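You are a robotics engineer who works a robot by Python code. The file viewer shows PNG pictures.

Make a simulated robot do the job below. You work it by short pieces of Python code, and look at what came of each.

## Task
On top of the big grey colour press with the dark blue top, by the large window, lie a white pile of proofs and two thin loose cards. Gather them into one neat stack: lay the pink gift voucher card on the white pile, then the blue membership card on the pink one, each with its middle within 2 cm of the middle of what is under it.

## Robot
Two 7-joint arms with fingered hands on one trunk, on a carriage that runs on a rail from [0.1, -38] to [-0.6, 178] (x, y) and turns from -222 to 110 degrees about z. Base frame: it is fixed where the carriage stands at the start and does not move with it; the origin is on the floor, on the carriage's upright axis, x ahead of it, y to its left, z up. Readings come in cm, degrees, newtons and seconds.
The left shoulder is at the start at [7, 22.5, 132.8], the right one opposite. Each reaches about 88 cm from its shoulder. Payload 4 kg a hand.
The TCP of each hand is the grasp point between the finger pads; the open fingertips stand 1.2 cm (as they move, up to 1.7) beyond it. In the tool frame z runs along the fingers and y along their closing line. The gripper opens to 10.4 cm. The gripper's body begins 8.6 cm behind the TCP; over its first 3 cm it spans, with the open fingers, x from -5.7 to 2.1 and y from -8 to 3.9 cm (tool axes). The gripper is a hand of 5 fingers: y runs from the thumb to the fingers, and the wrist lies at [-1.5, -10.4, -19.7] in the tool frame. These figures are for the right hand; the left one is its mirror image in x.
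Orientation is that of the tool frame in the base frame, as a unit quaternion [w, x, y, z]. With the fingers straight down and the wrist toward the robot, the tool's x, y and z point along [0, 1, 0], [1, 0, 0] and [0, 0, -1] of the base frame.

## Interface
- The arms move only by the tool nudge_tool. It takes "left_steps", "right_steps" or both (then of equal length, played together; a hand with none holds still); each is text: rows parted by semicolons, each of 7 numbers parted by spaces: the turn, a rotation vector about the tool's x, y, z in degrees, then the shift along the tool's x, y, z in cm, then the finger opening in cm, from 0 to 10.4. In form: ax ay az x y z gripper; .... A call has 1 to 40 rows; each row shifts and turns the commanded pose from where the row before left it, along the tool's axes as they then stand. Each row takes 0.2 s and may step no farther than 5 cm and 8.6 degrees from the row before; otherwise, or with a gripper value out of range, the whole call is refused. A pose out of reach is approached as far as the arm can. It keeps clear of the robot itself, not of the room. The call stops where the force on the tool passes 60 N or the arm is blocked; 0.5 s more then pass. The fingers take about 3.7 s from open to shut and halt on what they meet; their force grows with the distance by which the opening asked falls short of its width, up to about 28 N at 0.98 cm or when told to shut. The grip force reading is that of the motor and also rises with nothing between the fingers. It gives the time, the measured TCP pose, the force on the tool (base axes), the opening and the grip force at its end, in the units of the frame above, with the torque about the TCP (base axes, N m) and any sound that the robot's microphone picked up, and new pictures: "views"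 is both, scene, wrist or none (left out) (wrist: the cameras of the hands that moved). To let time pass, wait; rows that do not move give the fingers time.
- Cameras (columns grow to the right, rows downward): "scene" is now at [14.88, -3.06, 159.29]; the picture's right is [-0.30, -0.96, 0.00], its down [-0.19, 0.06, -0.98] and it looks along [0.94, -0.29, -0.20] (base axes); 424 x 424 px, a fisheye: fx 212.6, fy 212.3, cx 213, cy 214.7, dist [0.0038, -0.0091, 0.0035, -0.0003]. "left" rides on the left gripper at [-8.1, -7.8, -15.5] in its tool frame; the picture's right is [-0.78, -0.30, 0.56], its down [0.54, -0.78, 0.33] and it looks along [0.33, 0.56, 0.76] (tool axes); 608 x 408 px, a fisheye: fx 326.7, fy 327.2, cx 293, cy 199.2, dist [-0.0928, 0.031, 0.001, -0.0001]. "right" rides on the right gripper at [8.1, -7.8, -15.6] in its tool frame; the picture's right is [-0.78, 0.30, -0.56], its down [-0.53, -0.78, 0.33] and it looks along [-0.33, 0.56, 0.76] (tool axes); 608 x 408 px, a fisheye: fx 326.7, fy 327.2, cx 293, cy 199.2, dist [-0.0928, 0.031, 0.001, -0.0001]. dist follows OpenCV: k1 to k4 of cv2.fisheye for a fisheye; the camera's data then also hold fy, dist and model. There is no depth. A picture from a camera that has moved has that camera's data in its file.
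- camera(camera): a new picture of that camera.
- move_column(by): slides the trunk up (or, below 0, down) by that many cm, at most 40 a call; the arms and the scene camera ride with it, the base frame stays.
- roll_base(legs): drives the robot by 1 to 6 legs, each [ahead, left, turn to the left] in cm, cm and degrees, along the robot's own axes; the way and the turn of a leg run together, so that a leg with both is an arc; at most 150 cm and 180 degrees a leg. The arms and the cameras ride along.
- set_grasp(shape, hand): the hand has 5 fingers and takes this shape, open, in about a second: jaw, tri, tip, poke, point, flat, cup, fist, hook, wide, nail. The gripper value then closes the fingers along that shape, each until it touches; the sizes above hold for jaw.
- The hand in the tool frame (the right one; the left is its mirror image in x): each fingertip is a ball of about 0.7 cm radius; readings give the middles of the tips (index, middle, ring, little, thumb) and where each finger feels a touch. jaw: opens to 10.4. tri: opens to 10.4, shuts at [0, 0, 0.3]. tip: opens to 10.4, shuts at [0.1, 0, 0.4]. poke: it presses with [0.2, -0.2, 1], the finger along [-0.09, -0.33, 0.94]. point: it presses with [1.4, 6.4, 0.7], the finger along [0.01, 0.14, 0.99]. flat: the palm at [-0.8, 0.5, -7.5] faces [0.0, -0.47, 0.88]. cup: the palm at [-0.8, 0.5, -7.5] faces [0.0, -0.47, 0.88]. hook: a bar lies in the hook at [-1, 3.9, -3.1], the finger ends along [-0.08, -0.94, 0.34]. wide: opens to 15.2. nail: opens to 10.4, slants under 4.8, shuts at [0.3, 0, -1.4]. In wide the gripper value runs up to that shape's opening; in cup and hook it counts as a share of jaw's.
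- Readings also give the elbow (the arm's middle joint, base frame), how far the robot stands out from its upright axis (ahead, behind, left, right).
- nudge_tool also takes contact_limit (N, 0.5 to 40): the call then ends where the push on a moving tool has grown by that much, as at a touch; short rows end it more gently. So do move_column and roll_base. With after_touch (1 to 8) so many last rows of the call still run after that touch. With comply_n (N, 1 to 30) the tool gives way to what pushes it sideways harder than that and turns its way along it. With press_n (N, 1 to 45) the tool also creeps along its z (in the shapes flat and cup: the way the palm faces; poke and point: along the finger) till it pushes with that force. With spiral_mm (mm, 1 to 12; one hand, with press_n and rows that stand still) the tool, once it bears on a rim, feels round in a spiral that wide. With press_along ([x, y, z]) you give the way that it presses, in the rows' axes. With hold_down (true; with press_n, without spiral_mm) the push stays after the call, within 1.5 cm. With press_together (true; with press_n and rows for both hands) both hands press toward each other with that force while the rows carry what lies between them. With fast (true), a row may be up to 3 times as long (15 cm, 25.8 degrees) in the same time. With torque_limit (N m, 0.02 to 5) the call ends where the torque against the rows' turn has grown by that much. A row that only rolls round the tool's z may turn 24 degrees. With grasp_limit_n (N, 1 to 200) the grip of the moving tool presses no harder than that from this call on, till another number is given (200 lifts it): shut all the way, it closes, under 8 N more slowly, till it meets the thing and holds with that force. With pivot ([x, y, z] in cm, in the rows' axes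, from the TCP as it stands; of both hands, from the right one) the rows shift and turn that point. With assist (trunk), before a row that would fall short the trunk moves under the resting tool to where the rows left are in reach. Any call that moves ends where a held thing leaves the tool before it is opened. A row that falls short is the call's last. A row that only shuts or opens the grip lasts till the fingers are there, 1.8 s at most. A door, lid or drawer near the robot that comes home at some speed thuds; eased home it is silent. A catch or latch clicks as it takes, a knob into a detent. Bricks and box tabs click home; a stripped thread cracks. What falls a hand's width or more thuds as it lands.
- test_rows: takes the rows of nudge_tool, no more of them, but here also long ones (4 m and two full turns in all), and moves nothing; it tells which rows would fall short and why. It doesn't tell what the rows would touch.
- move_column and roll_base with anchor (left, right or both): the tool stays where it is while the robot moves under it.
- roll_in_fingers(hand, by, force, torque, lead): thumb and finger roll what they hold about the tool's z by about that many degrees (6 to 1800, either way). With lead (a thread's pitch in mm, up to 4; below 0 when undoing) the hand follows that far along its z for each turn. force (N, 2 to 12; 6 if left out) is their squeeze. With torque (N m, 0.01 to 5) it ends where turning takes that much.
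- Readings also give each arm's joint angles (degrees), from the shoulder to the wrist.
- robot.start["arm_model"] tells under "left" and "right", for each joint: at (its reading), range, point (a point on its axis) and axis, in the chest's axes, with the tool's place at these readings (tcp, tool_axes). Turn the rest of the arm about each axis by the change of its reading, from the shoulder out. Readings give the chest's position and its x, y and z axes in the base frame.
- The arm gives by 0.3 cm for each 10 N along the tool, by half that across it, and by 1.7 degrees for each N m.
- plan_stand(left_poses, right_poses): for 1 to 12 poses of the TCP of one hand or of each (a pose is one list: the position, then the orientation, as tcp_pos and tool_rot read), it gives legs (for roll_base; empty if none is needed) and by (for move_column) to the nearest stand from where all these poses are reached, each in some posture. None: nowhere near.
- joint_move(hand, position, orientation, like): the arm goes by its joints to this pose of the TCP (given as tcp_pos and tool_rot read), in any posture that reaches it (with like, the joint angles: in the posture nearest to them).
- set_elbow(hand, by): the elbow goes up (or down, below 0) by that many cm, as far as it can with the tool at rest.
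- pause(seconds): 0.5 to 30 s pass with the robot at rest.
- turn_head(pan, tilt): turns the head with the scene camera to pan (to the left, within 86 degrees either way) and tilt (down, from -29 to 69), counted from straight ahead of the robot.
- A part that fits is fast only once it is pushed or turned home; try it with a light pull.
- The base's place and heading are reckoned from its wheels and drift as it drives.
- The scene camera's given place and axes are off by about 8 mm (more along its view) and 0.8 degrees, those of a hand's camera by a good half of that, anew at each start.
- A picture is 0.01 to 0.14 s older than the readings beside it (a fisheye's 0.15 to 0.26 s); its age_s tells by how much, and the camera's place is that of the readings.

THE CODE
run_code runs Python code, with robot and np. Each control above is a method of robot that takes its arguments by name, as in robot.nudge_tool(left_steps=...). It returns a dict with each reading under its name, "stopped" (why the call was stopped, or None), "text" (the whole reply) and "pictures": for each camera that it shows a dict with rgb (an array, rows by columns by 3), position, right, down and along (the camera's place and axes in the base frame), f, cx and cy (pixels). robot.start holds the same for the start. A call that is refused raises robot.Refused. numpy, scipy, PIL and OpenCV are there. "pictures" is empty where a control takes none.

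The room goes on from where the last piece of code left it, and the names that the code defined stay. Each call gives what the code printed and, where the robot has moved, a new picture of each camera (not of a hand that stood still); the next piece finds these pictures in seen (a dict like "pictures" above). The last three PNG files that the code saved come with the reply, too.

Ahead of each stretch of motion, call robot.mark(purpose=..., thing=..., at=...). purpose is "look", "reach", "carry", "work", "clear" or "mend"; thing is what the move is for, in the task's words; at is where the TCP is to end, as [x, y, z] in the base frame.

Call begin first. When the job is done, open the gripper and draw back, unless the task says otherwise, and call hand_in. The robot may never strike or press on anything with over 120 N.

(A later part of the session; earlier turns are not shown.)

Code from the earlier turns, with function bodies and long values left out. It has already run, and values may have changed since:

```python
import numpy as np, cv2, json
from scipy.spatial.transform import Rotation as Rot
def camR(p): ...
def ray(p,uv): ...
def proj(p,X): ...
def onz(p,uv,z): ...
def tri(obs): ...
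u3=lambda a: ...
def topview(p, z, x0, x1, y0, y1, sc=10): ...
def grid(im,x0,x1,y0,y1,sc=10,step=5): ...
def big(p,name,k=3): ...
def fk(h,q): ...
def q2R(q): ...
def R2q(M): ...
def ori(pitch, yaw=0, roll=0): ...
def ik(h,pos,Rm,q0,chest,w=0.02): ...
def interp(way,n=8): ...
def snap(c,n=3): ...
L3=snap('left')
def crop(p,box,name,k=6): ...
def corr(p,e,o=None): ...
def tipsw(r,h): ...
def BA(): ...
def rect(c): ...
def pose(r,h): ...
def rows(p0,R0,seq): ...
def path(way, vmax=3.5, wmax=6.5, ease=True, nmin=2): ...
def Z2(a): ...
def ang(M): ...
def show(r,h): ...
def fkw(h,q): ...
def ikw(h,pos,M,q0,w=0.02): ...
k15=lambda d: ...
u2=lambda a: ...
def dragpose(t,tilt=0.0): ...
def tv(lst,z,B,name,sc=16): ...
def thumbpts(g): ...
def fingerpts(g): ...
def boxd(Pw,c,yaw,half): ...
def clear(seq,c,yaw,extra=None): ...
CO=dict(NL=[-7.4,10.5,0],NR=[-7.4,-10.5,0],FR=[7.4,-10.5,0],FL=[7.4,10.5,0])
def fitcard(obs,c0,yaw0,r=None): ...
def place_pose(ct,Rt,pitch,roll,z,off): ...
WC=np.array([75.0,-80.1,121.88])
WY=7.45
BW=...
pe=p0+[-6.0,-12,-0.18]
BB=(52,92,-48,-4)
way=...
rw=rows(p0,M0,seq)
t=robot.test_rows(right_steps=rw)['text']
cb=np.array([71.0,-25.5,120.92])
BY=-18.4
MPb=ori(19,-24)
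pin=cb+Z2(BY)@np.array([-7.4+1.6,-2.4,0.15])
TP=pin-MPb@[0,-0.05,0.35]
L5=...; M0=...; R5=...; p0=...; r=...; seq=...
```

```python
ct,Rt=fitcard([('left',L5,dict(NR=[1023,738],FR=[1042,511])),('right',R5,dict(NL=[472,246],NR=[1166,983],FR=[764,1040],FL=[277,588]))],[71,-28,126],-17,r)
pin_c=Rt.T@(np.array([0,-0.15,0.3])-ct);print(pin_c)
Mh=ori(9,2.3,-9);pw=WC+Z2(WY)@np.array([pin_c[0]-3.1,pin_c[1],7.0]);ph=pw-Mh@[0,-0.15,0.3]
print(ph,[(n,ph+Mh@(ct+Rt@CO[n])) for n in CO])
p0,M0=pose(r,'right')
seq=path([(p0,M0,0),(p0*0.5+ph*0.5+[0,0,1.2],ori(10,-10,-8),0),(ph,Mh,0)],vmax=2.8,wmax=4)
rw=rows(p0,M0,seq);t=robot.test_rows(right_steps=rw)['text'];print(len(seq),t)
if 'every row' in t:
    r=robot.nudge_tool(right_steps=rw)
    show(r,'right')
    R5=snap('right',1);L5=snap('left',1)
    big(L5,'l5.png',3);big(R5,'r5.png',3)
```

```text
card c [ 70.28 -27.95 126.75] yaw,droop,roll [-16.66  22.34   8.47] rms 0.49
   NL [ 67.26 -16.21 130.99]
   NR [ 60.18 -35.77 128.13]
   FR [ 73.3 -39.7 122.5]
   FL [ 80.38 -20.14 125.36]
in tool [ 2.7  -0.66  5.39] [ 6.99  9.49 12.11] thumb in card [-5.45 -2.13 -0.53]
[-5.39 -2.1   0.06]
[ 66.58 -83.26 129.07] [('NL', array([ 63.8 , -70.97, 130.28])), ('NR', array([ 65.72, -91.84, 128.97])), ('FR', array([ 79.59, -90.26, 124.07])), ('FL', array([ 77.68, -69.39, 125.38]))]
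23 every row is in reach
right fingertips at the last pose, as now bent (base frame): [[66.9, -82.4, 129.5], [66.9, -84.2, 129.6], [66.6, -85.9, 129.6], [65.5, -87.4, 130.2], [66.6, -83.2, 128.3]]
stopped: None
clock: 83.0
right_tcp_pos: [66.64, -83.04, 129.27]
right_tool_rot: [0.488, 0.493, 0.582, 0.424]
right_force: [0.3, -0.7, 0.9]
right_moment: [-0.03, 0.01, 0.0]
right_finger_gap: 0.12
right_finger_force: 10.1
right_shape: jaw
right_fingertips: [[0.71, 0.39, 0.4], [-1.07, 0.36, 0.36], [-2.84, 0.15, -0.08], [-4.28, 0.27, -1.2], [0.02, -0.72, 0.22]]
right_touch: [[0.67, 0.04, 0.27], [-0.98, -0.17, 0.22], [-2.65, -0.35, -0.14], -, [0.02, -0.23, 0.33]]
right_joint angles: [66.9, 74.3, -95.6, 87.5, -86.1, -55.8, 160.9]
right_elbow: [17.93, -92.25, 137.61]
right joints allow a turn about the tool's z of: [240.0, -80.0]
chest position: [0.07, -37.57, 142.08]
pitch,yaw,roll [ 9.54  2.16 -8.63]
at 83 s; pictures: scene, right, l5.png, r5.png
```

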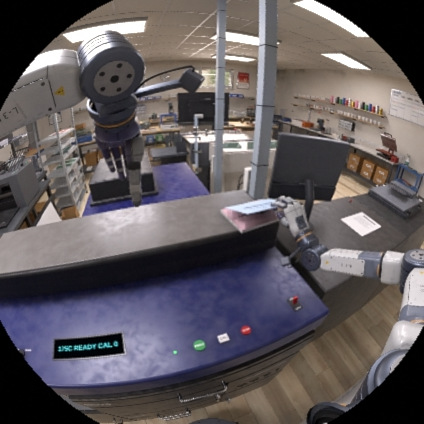

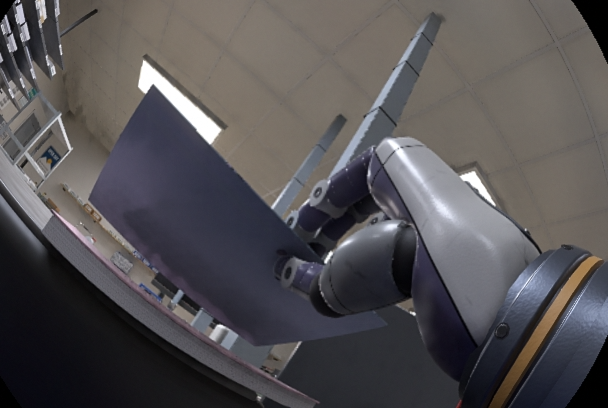

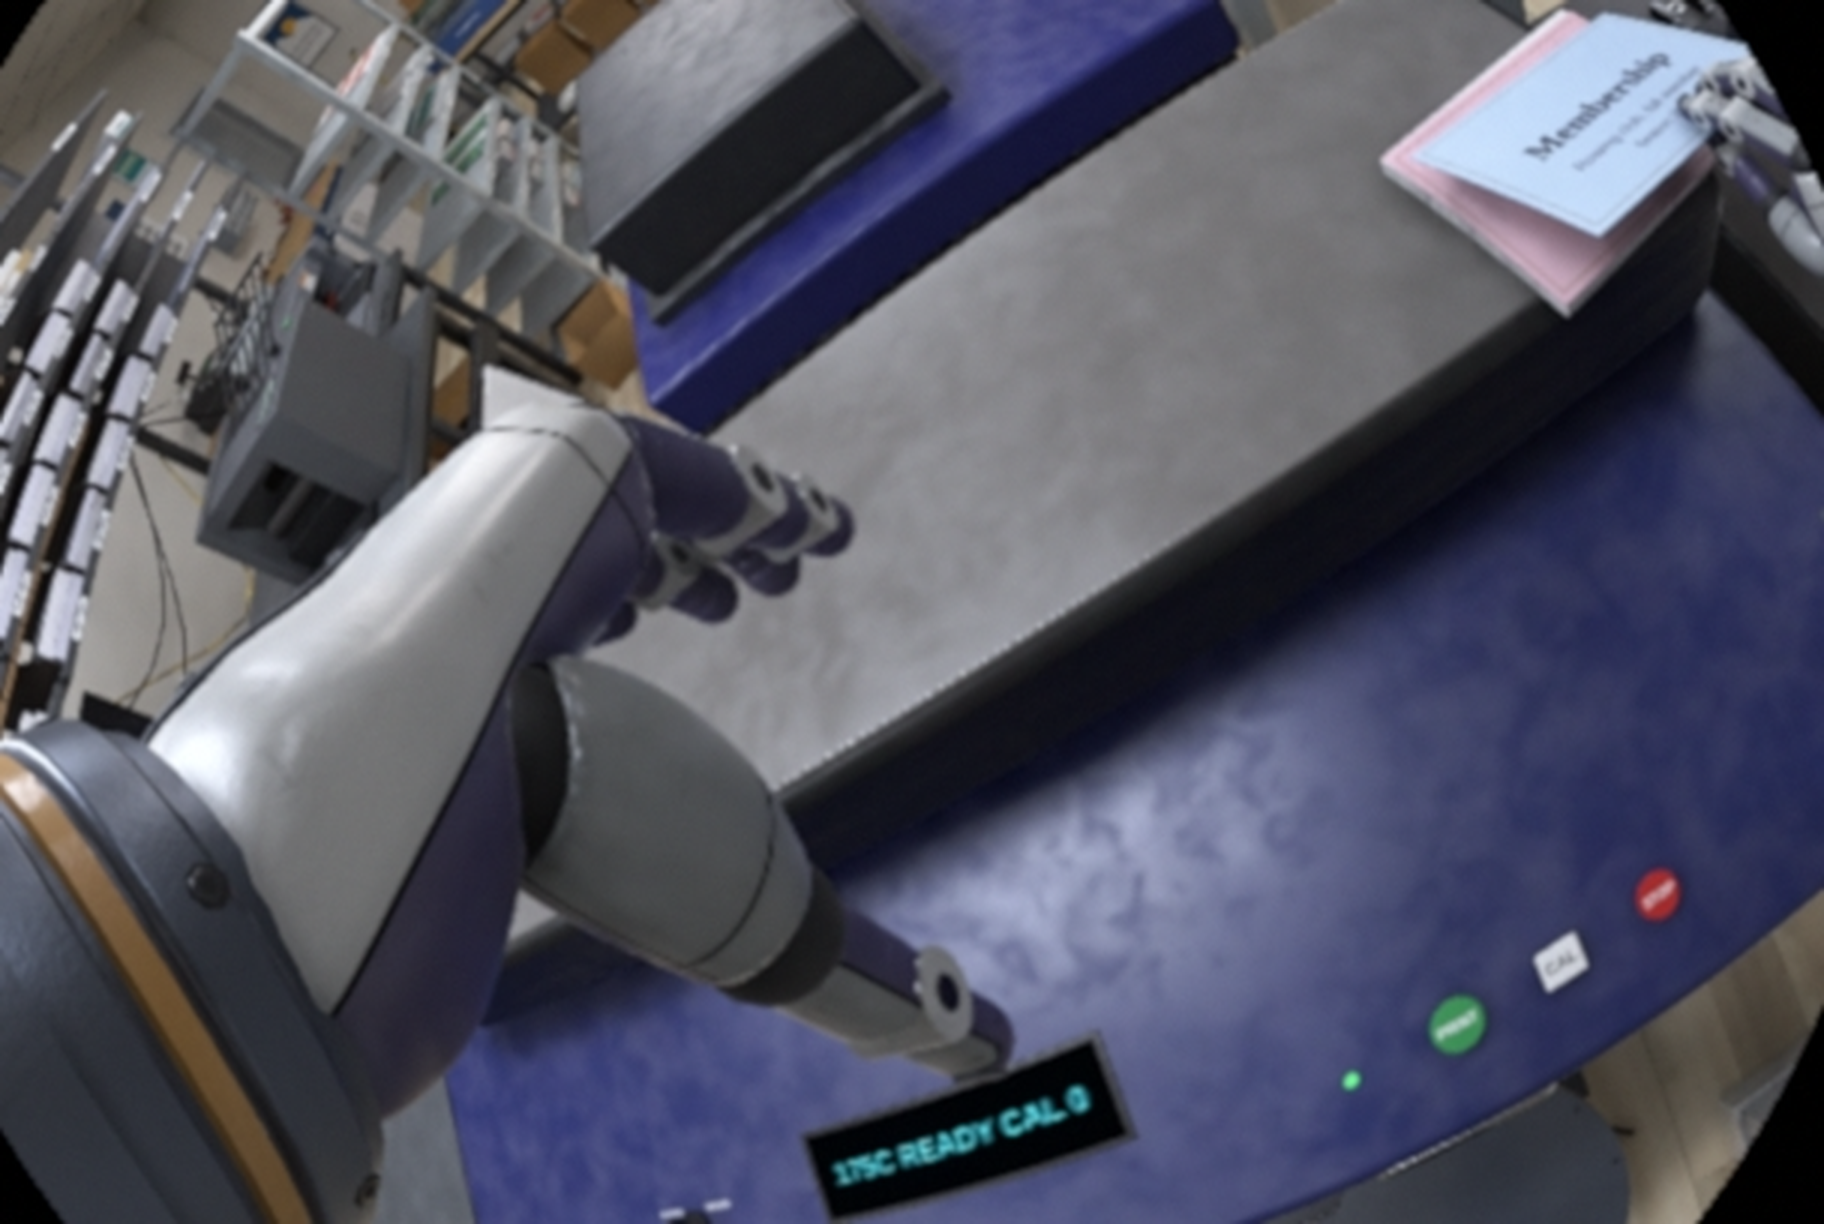

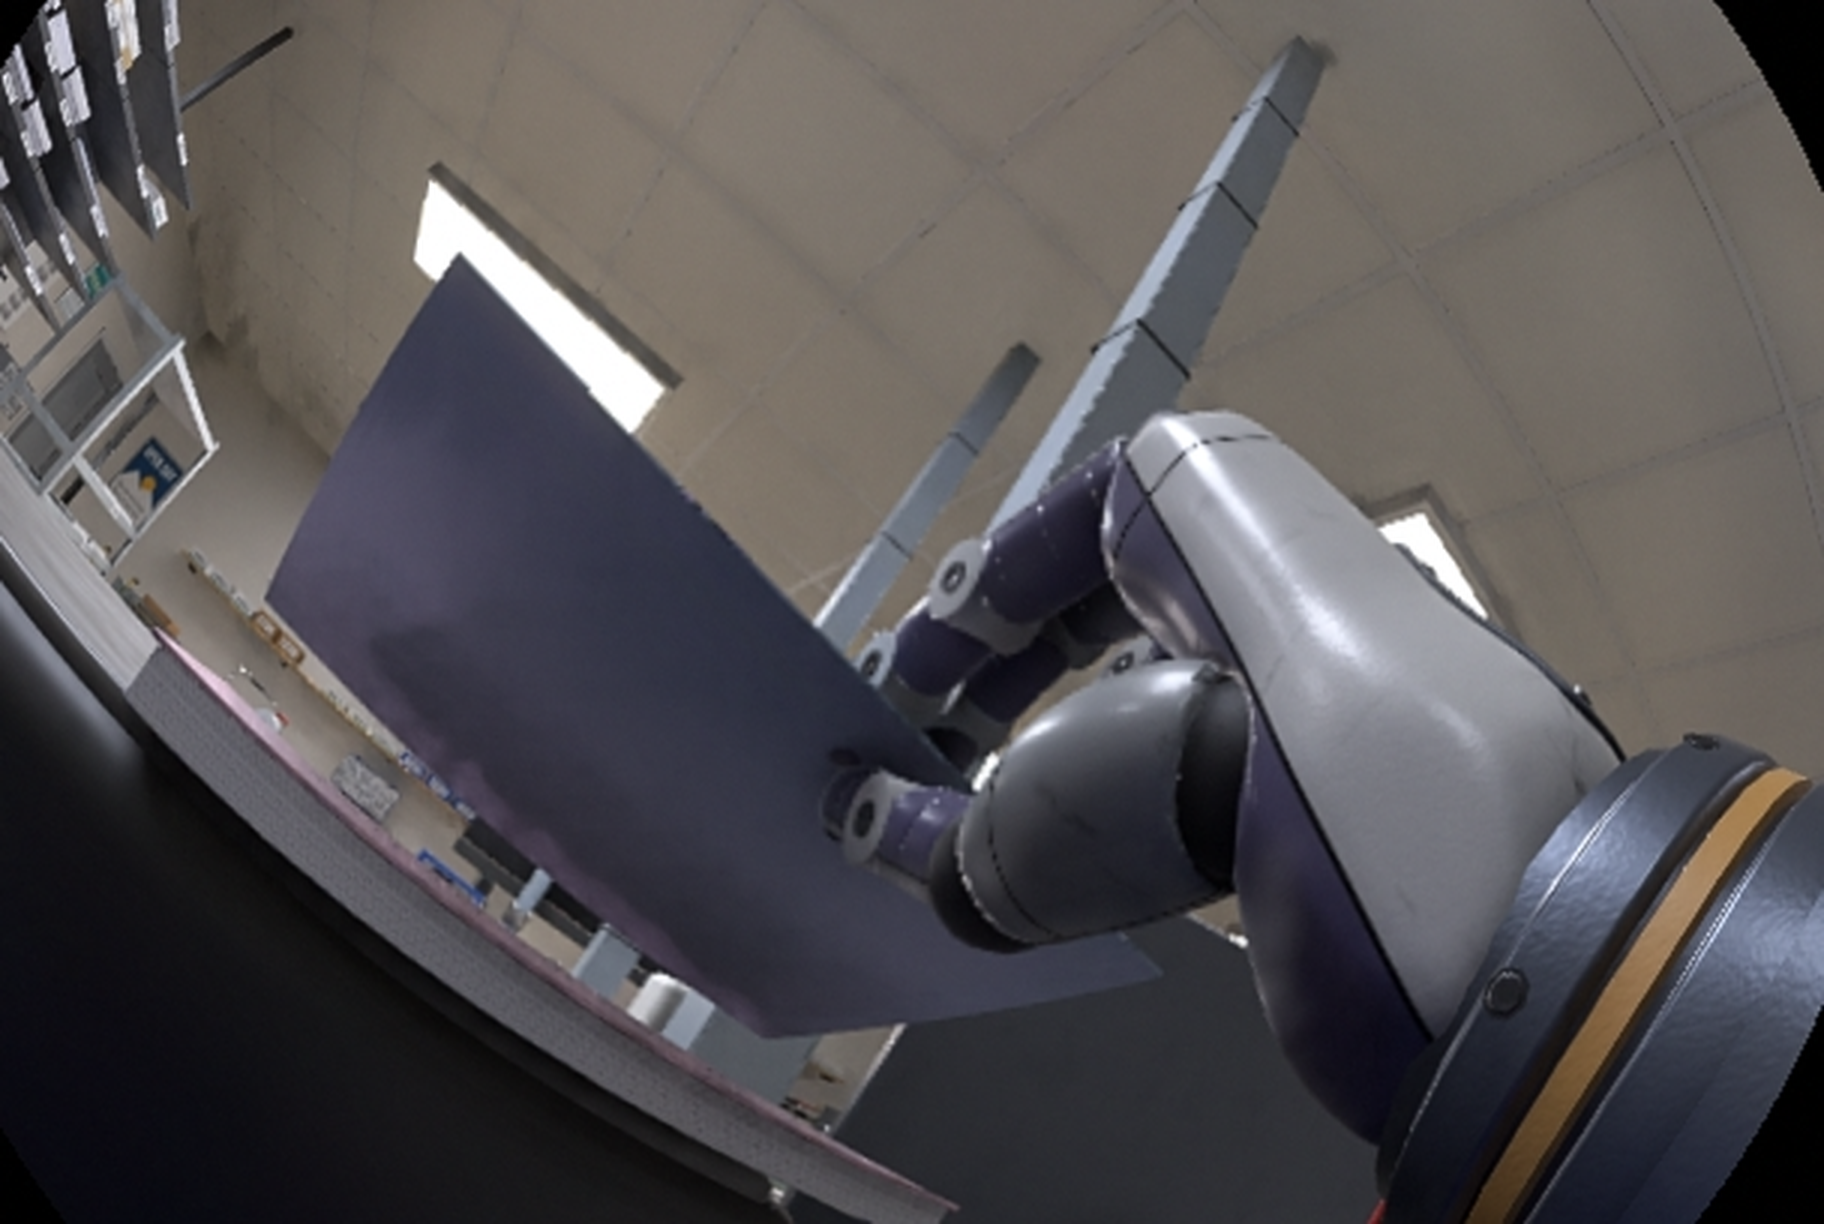

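```python
ct,Rt=fitcard([('left',L5,dict(NL=[1598,238],FR=[1602,12],FL=[1409,156])),('right',R5,dict(NL=[459,252],NR=[1164,974],FR=[765,1038],FL=[265,598]))],[71,-80,127],7,r)
pin_c=Rt.T@(np.array([0,-0.15,0.3])-ct);print(pin_c)
rel=Rot.from_matrix(ori(0)@Rt).as_euler('ZYX',degrees=True)[0]
yw=3.32+(6.65-rel)+0.5   # as with the pink card, plus half a degree
print('yaw',yw)
Mq=ori(13,yw,-8);pw=WC+Z2(WY)@np.array([-9.25,pin_c[1]+0.1,0.33]);pq=pw-Mq@[0,-0.15,0.3];print(pq)
fw=Z2(WY)@np.array([1,0,0.])
p0,M0=pose(r,'right')
seq=path([(p0,M0,0),(pq+0.65*fw+[0,0,4.7],ori(9.5,yw,-9),0),(pq+0.17*fw+[0,0,2.35],ori(11,yw,-8.5),0),(pq,Mq,0)],vmax=1.0,wmax=3)
rw=rows(p0,M0,seq);t=robot.test_rows(right_steps=rw)['text'];print(len(seq),t)
if 'every row' in t and abs(yw-4)<3:
    robot.mark(purpose="carry",thing="blue membership card",at=list(pq))
    r=robot.nudge_tool(right_steps=rw)
    show(r,'right');print(tipsw(r,'right'))
    R5=snap('right',1);L5=snap('left',1)
    tv([('left',L5)],122.0,BW,'tv.png',24);big(R5,'r5.png',2)
```

```text
card c [ 71.95 -80.3  126.95] yaw,droop,roll [ 6.82 20.04  2.3 ] rms 1.1
   NL [ 63.95 -70.69 129.88]
   NR [ 66.15 -91.56 129.09]
   FR [ 79.96 -89.91 124.02]
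   FL [ 77.76 -69.04 124.81]
in tool [ 2.85 -0.99  5.66] [ 7.39  9.65 10.11] thumb in card [-5.72 -2.2  -0.32]
[-5.74 -2.13  0.25]
yaw 3.0831015778104995
[ 65.83 -83.3  122.42]
10 every row is in reach
right fingertips at the last pose, as now bent (base frame): [[66.2, -82.6, 122.5], [66.1, -84.4, 122.7], [65.9, -86.2, 122.7], [64.8, -87.6, 123.4], [65.8, -83.5, 121.5]]
stopped: None
clock: 85.3
right_tcp_pos: [65.7, -83.44, 122.45]
right_tool_rot: [0.47, 0.501, 0.596, 0.416]
right_force: [0.3, 0.1, 3.3]
right_moment: [0.02, -0.04, 0.01]
right_finger_gap: 0.09
right_finger_force: 9.8
right_shape: jaw
right_fingertips: [[0.71, 0.39, 0.4], [-1.07, 0.36, 0.36], [-2.76, -0.03, -0.13], [-4.28, 0.27, -1.2], [-0.04, -0.81, 0.22]]
right_touch: [[0.61, 0.08, 0.45], [-0.95, -0.18, 0.38], [-2.73, -0.48, 0.07], -, [-0.02, -0.25, 0.03]]
right_joint angles: [63.3, 70.8, -100.7, 82.1, -87.0, -61.4, 164.2]
right_elbow: [19.6, -91.4, 136.24]
right joints allow a turn about the tool's z of: [250.0, -100.0]
chest position: [0.16, -37.51, 142.11]
pitch,yaw,roll [12.38  3.26 -8.24]
[[ 66.13 -82.67 122.64]
 [ 66.19 -84.43 122.88]
 [ 65.72 -86.17 122.84]
 [ 64.82 -87.66 123.58]
 [ 65.75 -83.6  121.63]]
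at 85 s; pictures: scene, right, tv.png, r5.png
```

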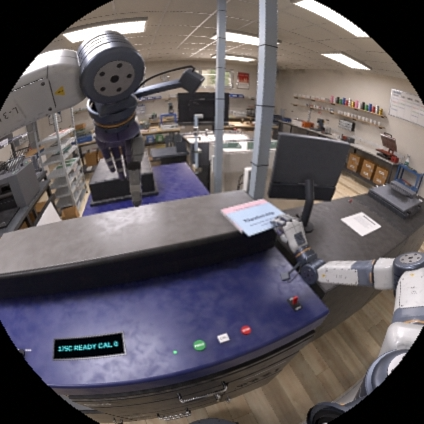

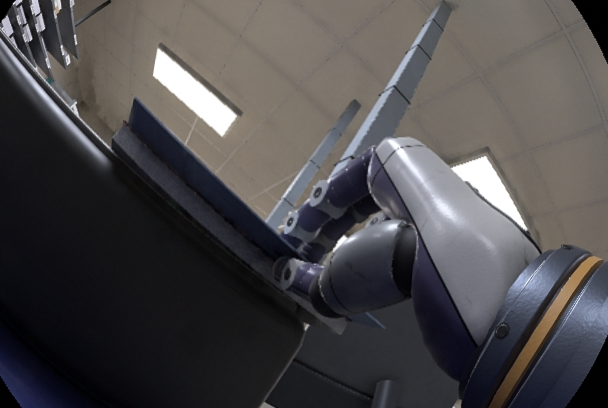

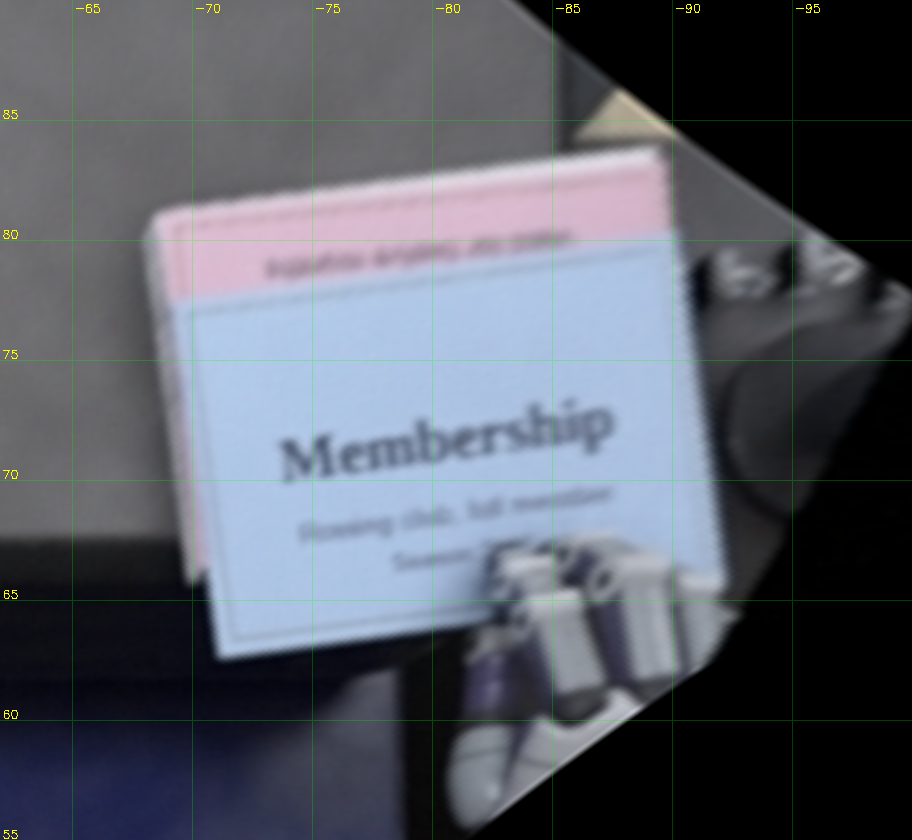

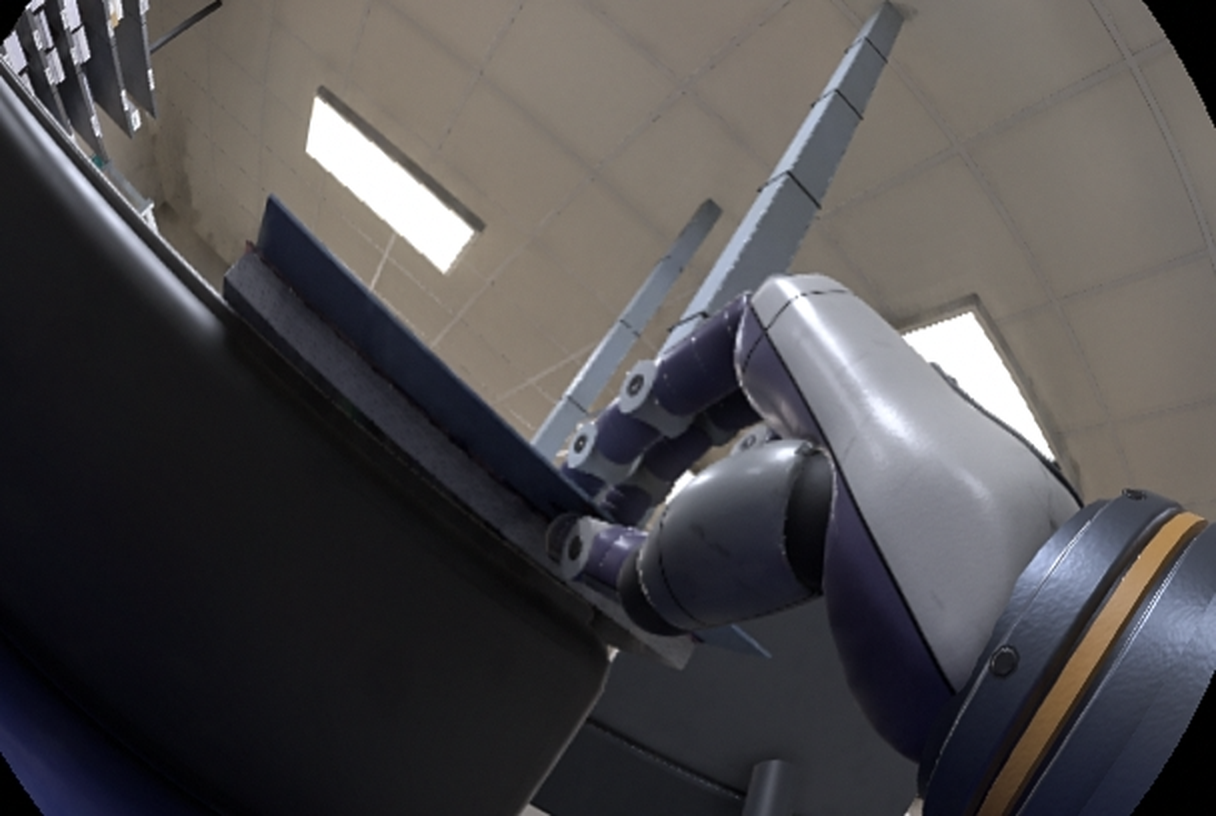

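```python
cc=np.array([71.4,-80.8,122.05])
FT=np.array([-0.2,2.33,0.44])
Mu=ori(27,4,0);fu=cc+Z2(8)@np.array([-7.4-1.7,0.1,0.0]);pu=fu-Mu@FT
p0,M0=pose(r,'right')
seq=[(p0,M0,2.6)]+path([(p0,M0,2.6),(p0+[-4.2,0.7,-0.1],ori(20,3.5,-4),3.2),(pu,Mu,3.2)],vmax=1.0,wmax=3)
robot.mark(purpose="clear",thing="blue membership card",at=list(pu))
r=robot.nudge_tool(right_steps=rows(p0,M0,seq))
show(r,'right');print(tipsw(r,'right'))
R5=snap('right',1);L5=snap('left',2)
tv([('left',L5)],122.0,BW,'tv.png',24);big(R5,'r5.png',2)
```

```text
stopped: None
clock: 88.6
right_tcp_pos: [61.12, -81.87, 120.22]
right_tool_rot: [0.355, 0.582, 0.625, 0.38]
right_force: [0.1, -0.2, -0.2]
right_moment: [0.0, 0.01, 0.0]
right_finger_gap: 3.17
right_finger_force: 0.0
right_shape: jaw
right_fingertips: [[0.55, 2.3, 0.43], [-1.06, 2.31, 0.34], [-2.8, 2.24, 0.04], [-4.33, 2.47, -1.25], [-0.01, -2.43, 0.33]]
right_joint angles: [63.0, 80.8, -99.7, 99.1, -76.2, -48.1, 159.0]
right_elbow: [13.99, -93.18, 138.45]
right joints allow a turn about the tool's z of: [190.0, -70.0]
chest position: [0.23, -37.67, 142.16]
pitch,yaw,roll [27.32  4.03 -0.08]
[[ 62.52 -81.22 122.07]
 [ 62.55 -82.83 122.12]
 [ 62.38 -84.59 122.2 ]
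 [ 61.45 -86.18 122.99]
 [ 60.3  -81.94 117.91]]
at 89 s; pictures: scene, right, tv.png, r5.png
```

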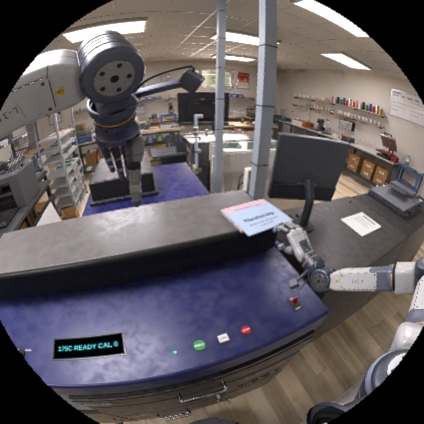

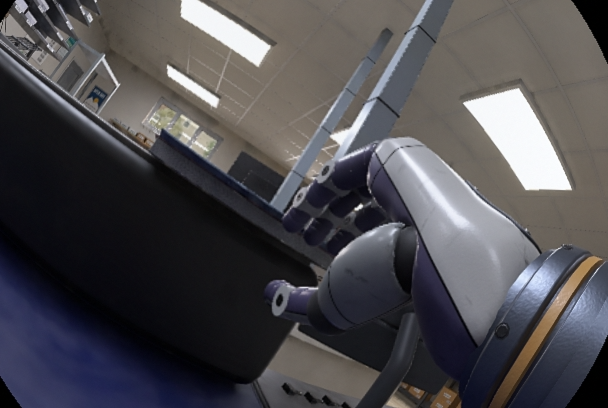

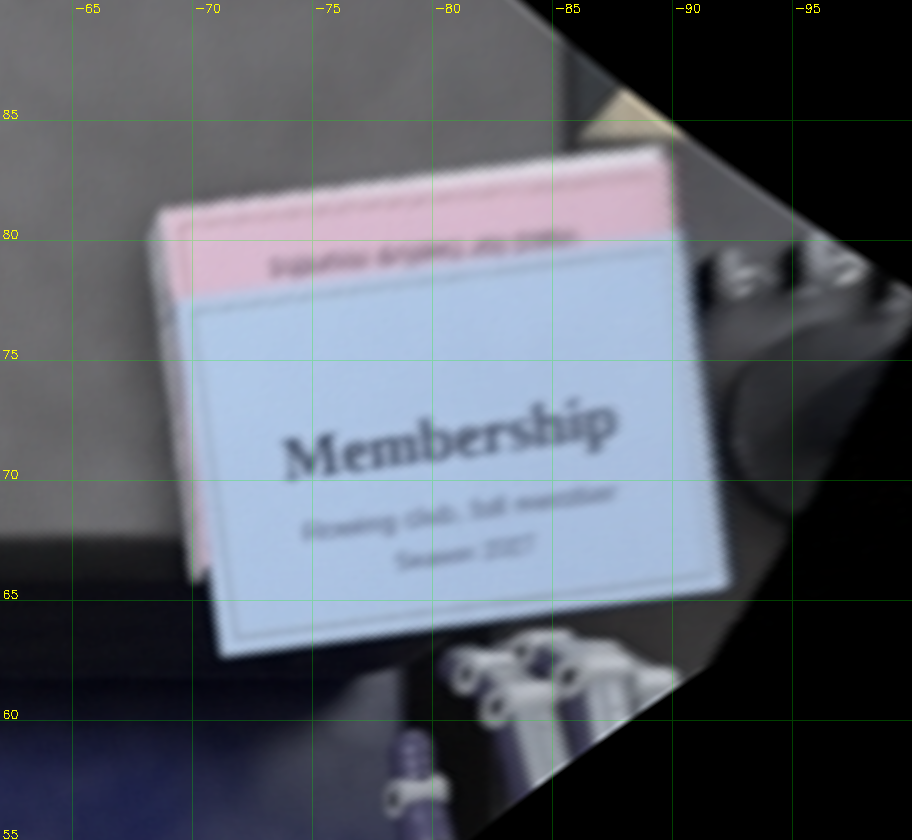

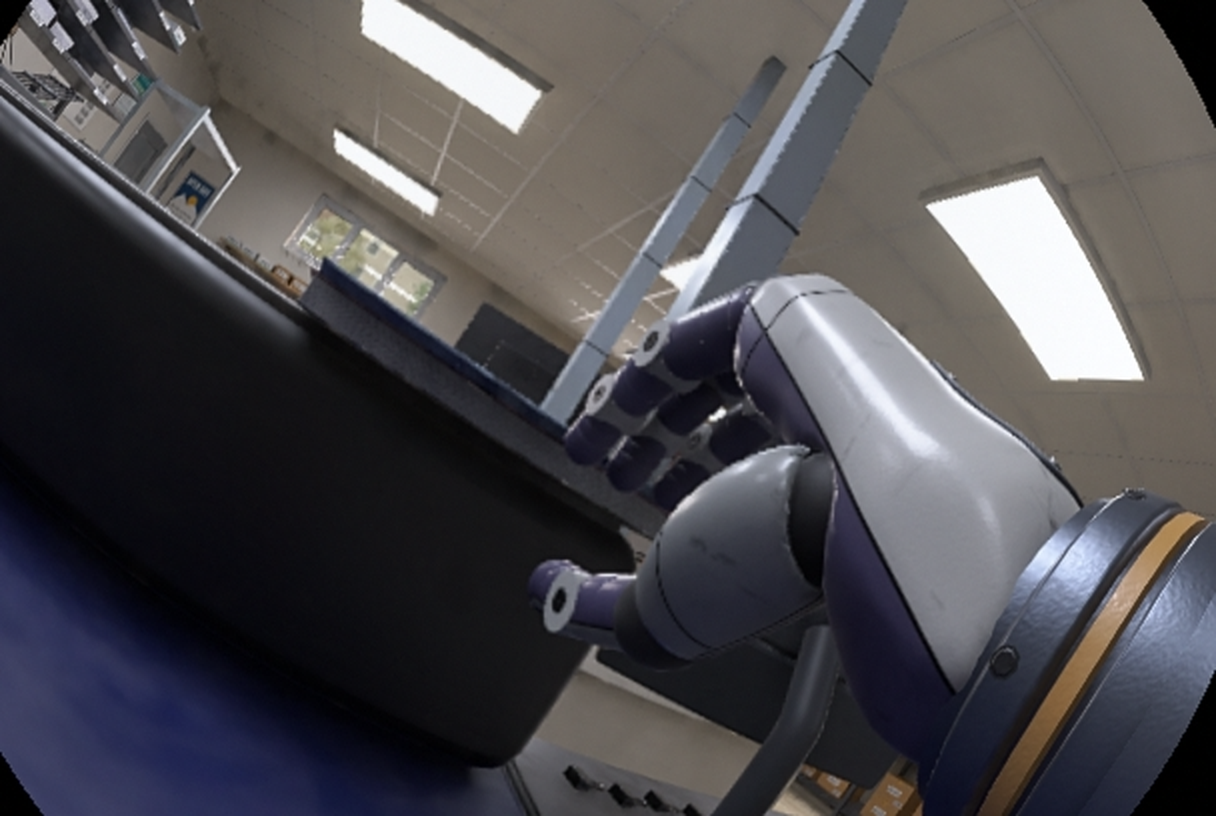

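```python
p0,M0=pose(r,'right')
pe=p0+np.array([4.25,0.95,-0.1])
robot.mark(purpose="work",thing="blue membership card",at=list(pe))
seq=path([(p0,M0,3.2),(pe,M0,3.2)],vmax=0.55)
r=robot.nudge_tool(right_steps=rows(p0,M0,seq))
show(r,'right');print(tipsw(r,'right'))
R5=snap('right',1);L5=snap('left',2)
tv([('left',L5),('left',L3)],122.0,BW,'tv.png',24);big(R5,'r5.png',2)
```

```text
stopped: None
clock: 91.1
right_tcp_pos: [65.22, -80.86, 119.96]
right_tool_rot: [0.355, 0.582, 0.625, 0.38]
right_force: [0.6, -1.2, -0.6]
right_moment: [-0.01, 0.03, -0.05]
right_finger_gap: 3.17
right_finger_force: 0.1
right_shape: jaw
right_fingertips: [[0.55, 2.3, 0.43], [-1.06, 2.31, 0.34], [-2.8, 2.24, 0.04], [-4.33, 2.47, -1.25], [-0.01, -2.43, 0.33]]
right_joint angles: [63.8, 74.6, -97.5, 92.9, -74.3, -45.4, 158.2]
right_elbow: [17.64, -91.91, 137.23]
right joints allow a turn about the tool's z of: [210.0, -80.0]
chest position: [0.22, -37.68, 142.16]
pitch,yaw,roll [27.32  4.03 -0.08]
[[ 66.62 -80.21 121.81]
 [ 66.65 -81.82 121.86]
 [ 66.48 -83.58 121.94]
 [ 65.55 -85.17 122.73]
 [ 64.4  -80.93 117.65]]
at 91 s; pictures: scene, right, tv.png, r5.png
```

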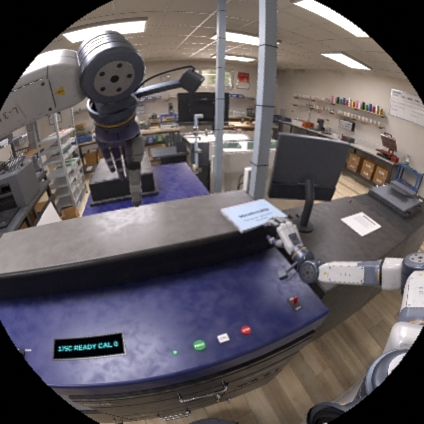

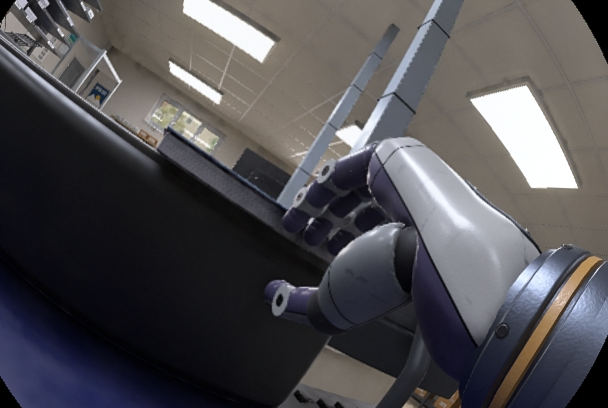

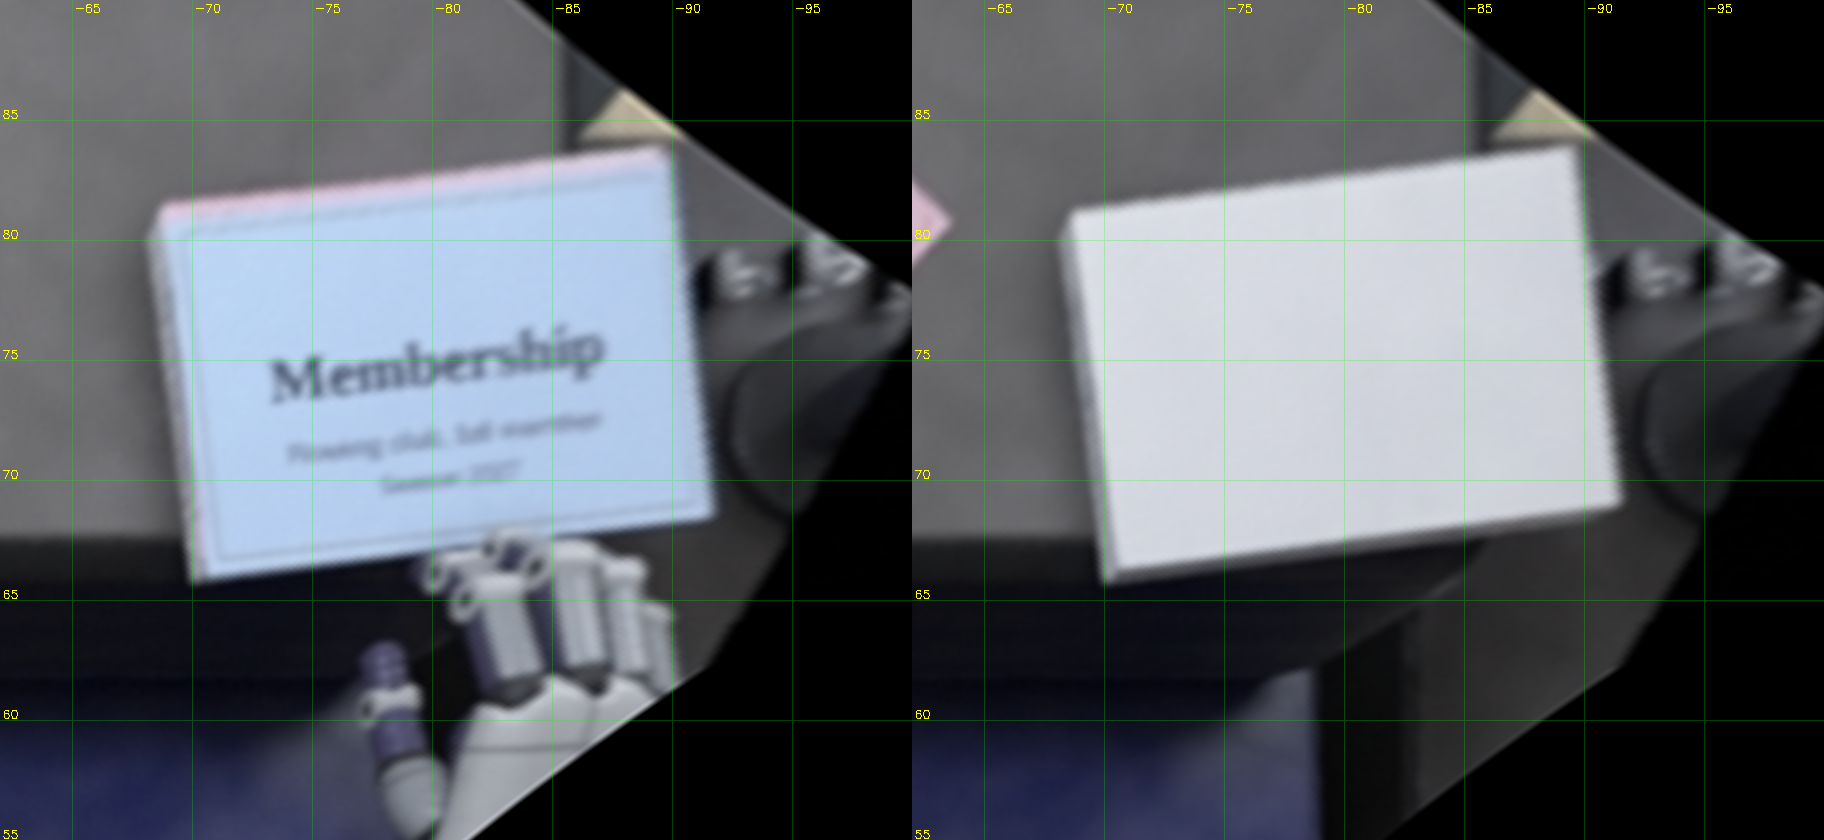

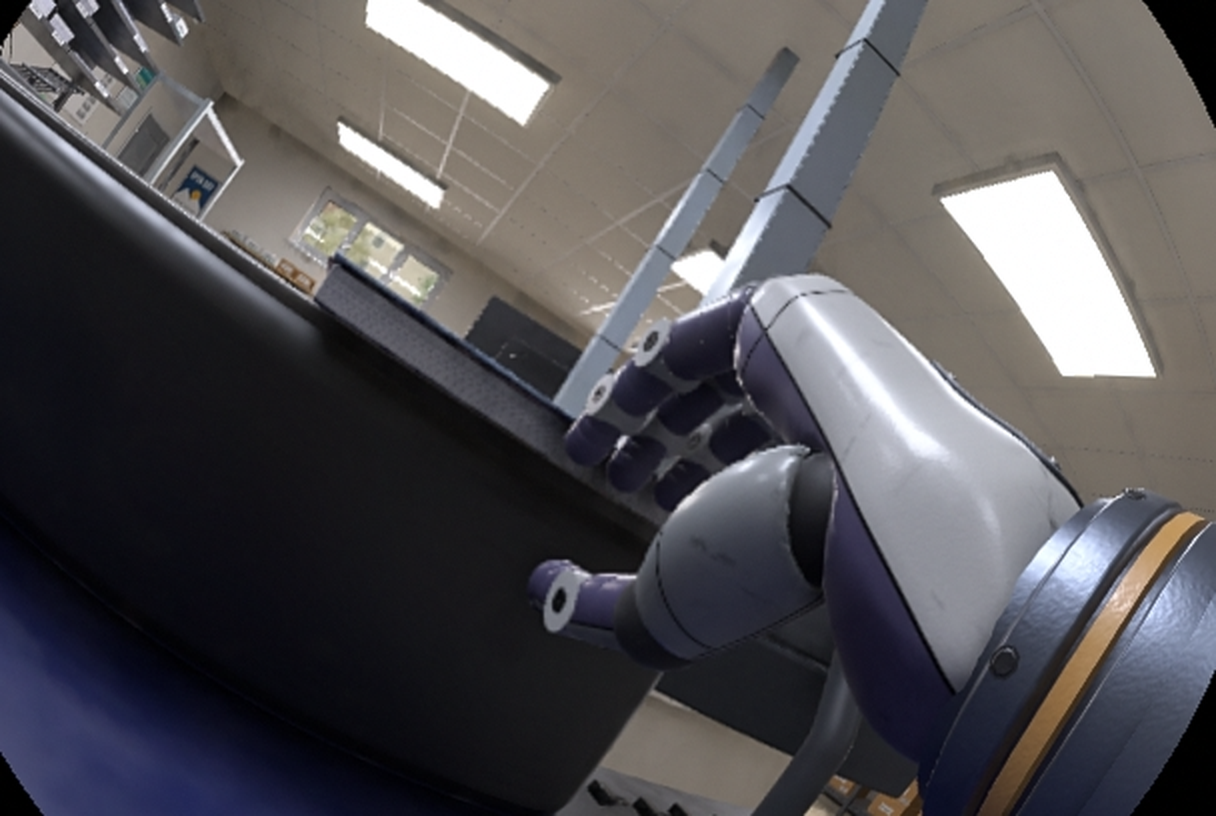

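```python
p0,M0=pose(r,'right')
pe=np.array([53.5,-80.5,134])
seq=path([(p0,M0,3.2),(p0+[-3,-0.2,0.3],M0,4.3),(pe,ori(48,0),10.4)],vmax=1.8,wmax=4)
seq.append(seq[-1])
rw=rows(p0,M0,seq);t=robot.test_rows(right_steps=rw)['text'];print(len(seq),t)
if 'every row' in t:
    robot.mark(purpose="clear",thing="blue membership card",at=list(pe))
    r=robot.nudge_tool(right_steps=rw)
    show(r,'right')
    R5=snap('right',2);L5=snap('left',2);S5=snap('scene',2)
    tv([('left',L5),('right',R5)],122.05,BW,'tv.png',24);big(R5,'r5.png',2);big(S5,'s5.png',3)
```

```text
15 every row is in reach
right fingertips at the last pose, as now bent (base frame): [[55.4, -79.9, 135.2], [55.4, -81.6, 135.2], [55.2, -83.3, 135.4], [54.5, -84.8, 136.5], [51.9, -80.5, 132.1]]
stopped: None
clock: 94.4
right_tcp_pos: [53.61, -80.43, 133.8]
right_tool_rot: [0.254, 0.659, 0.661, 0.254]
right_force: [-0.1, -0.2, 0.5]
right_moment: [0.02, -0.03, -0.01]
right_finger_gap: 9.55
right_finger_force: 0.0
right_shape: jaw
right_fingertips: [[0.61, 5.91, 0.29], [-1.05, 5.91, 0.45], [-2.81, 5.93, 0.05], [-4.23, 5.39, -1.78], [-0.01, -5.94, 0.06]]
right_joint angles: [58.5, 103.2, -64.5, 126.3, 10.2, -24.7, 86.3]
right_elbow: [2.87, -93.53, 146.03]
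right joints allow a turn about the tool's z of: [130.0, -310.0]
chest position: [0.23, -37.68, 142.12]
pitch,yaw,roll [47.9   0.15 -0.06]
at 99 s; pictures: scene, right, tv.png, r5.png, s5.png
```

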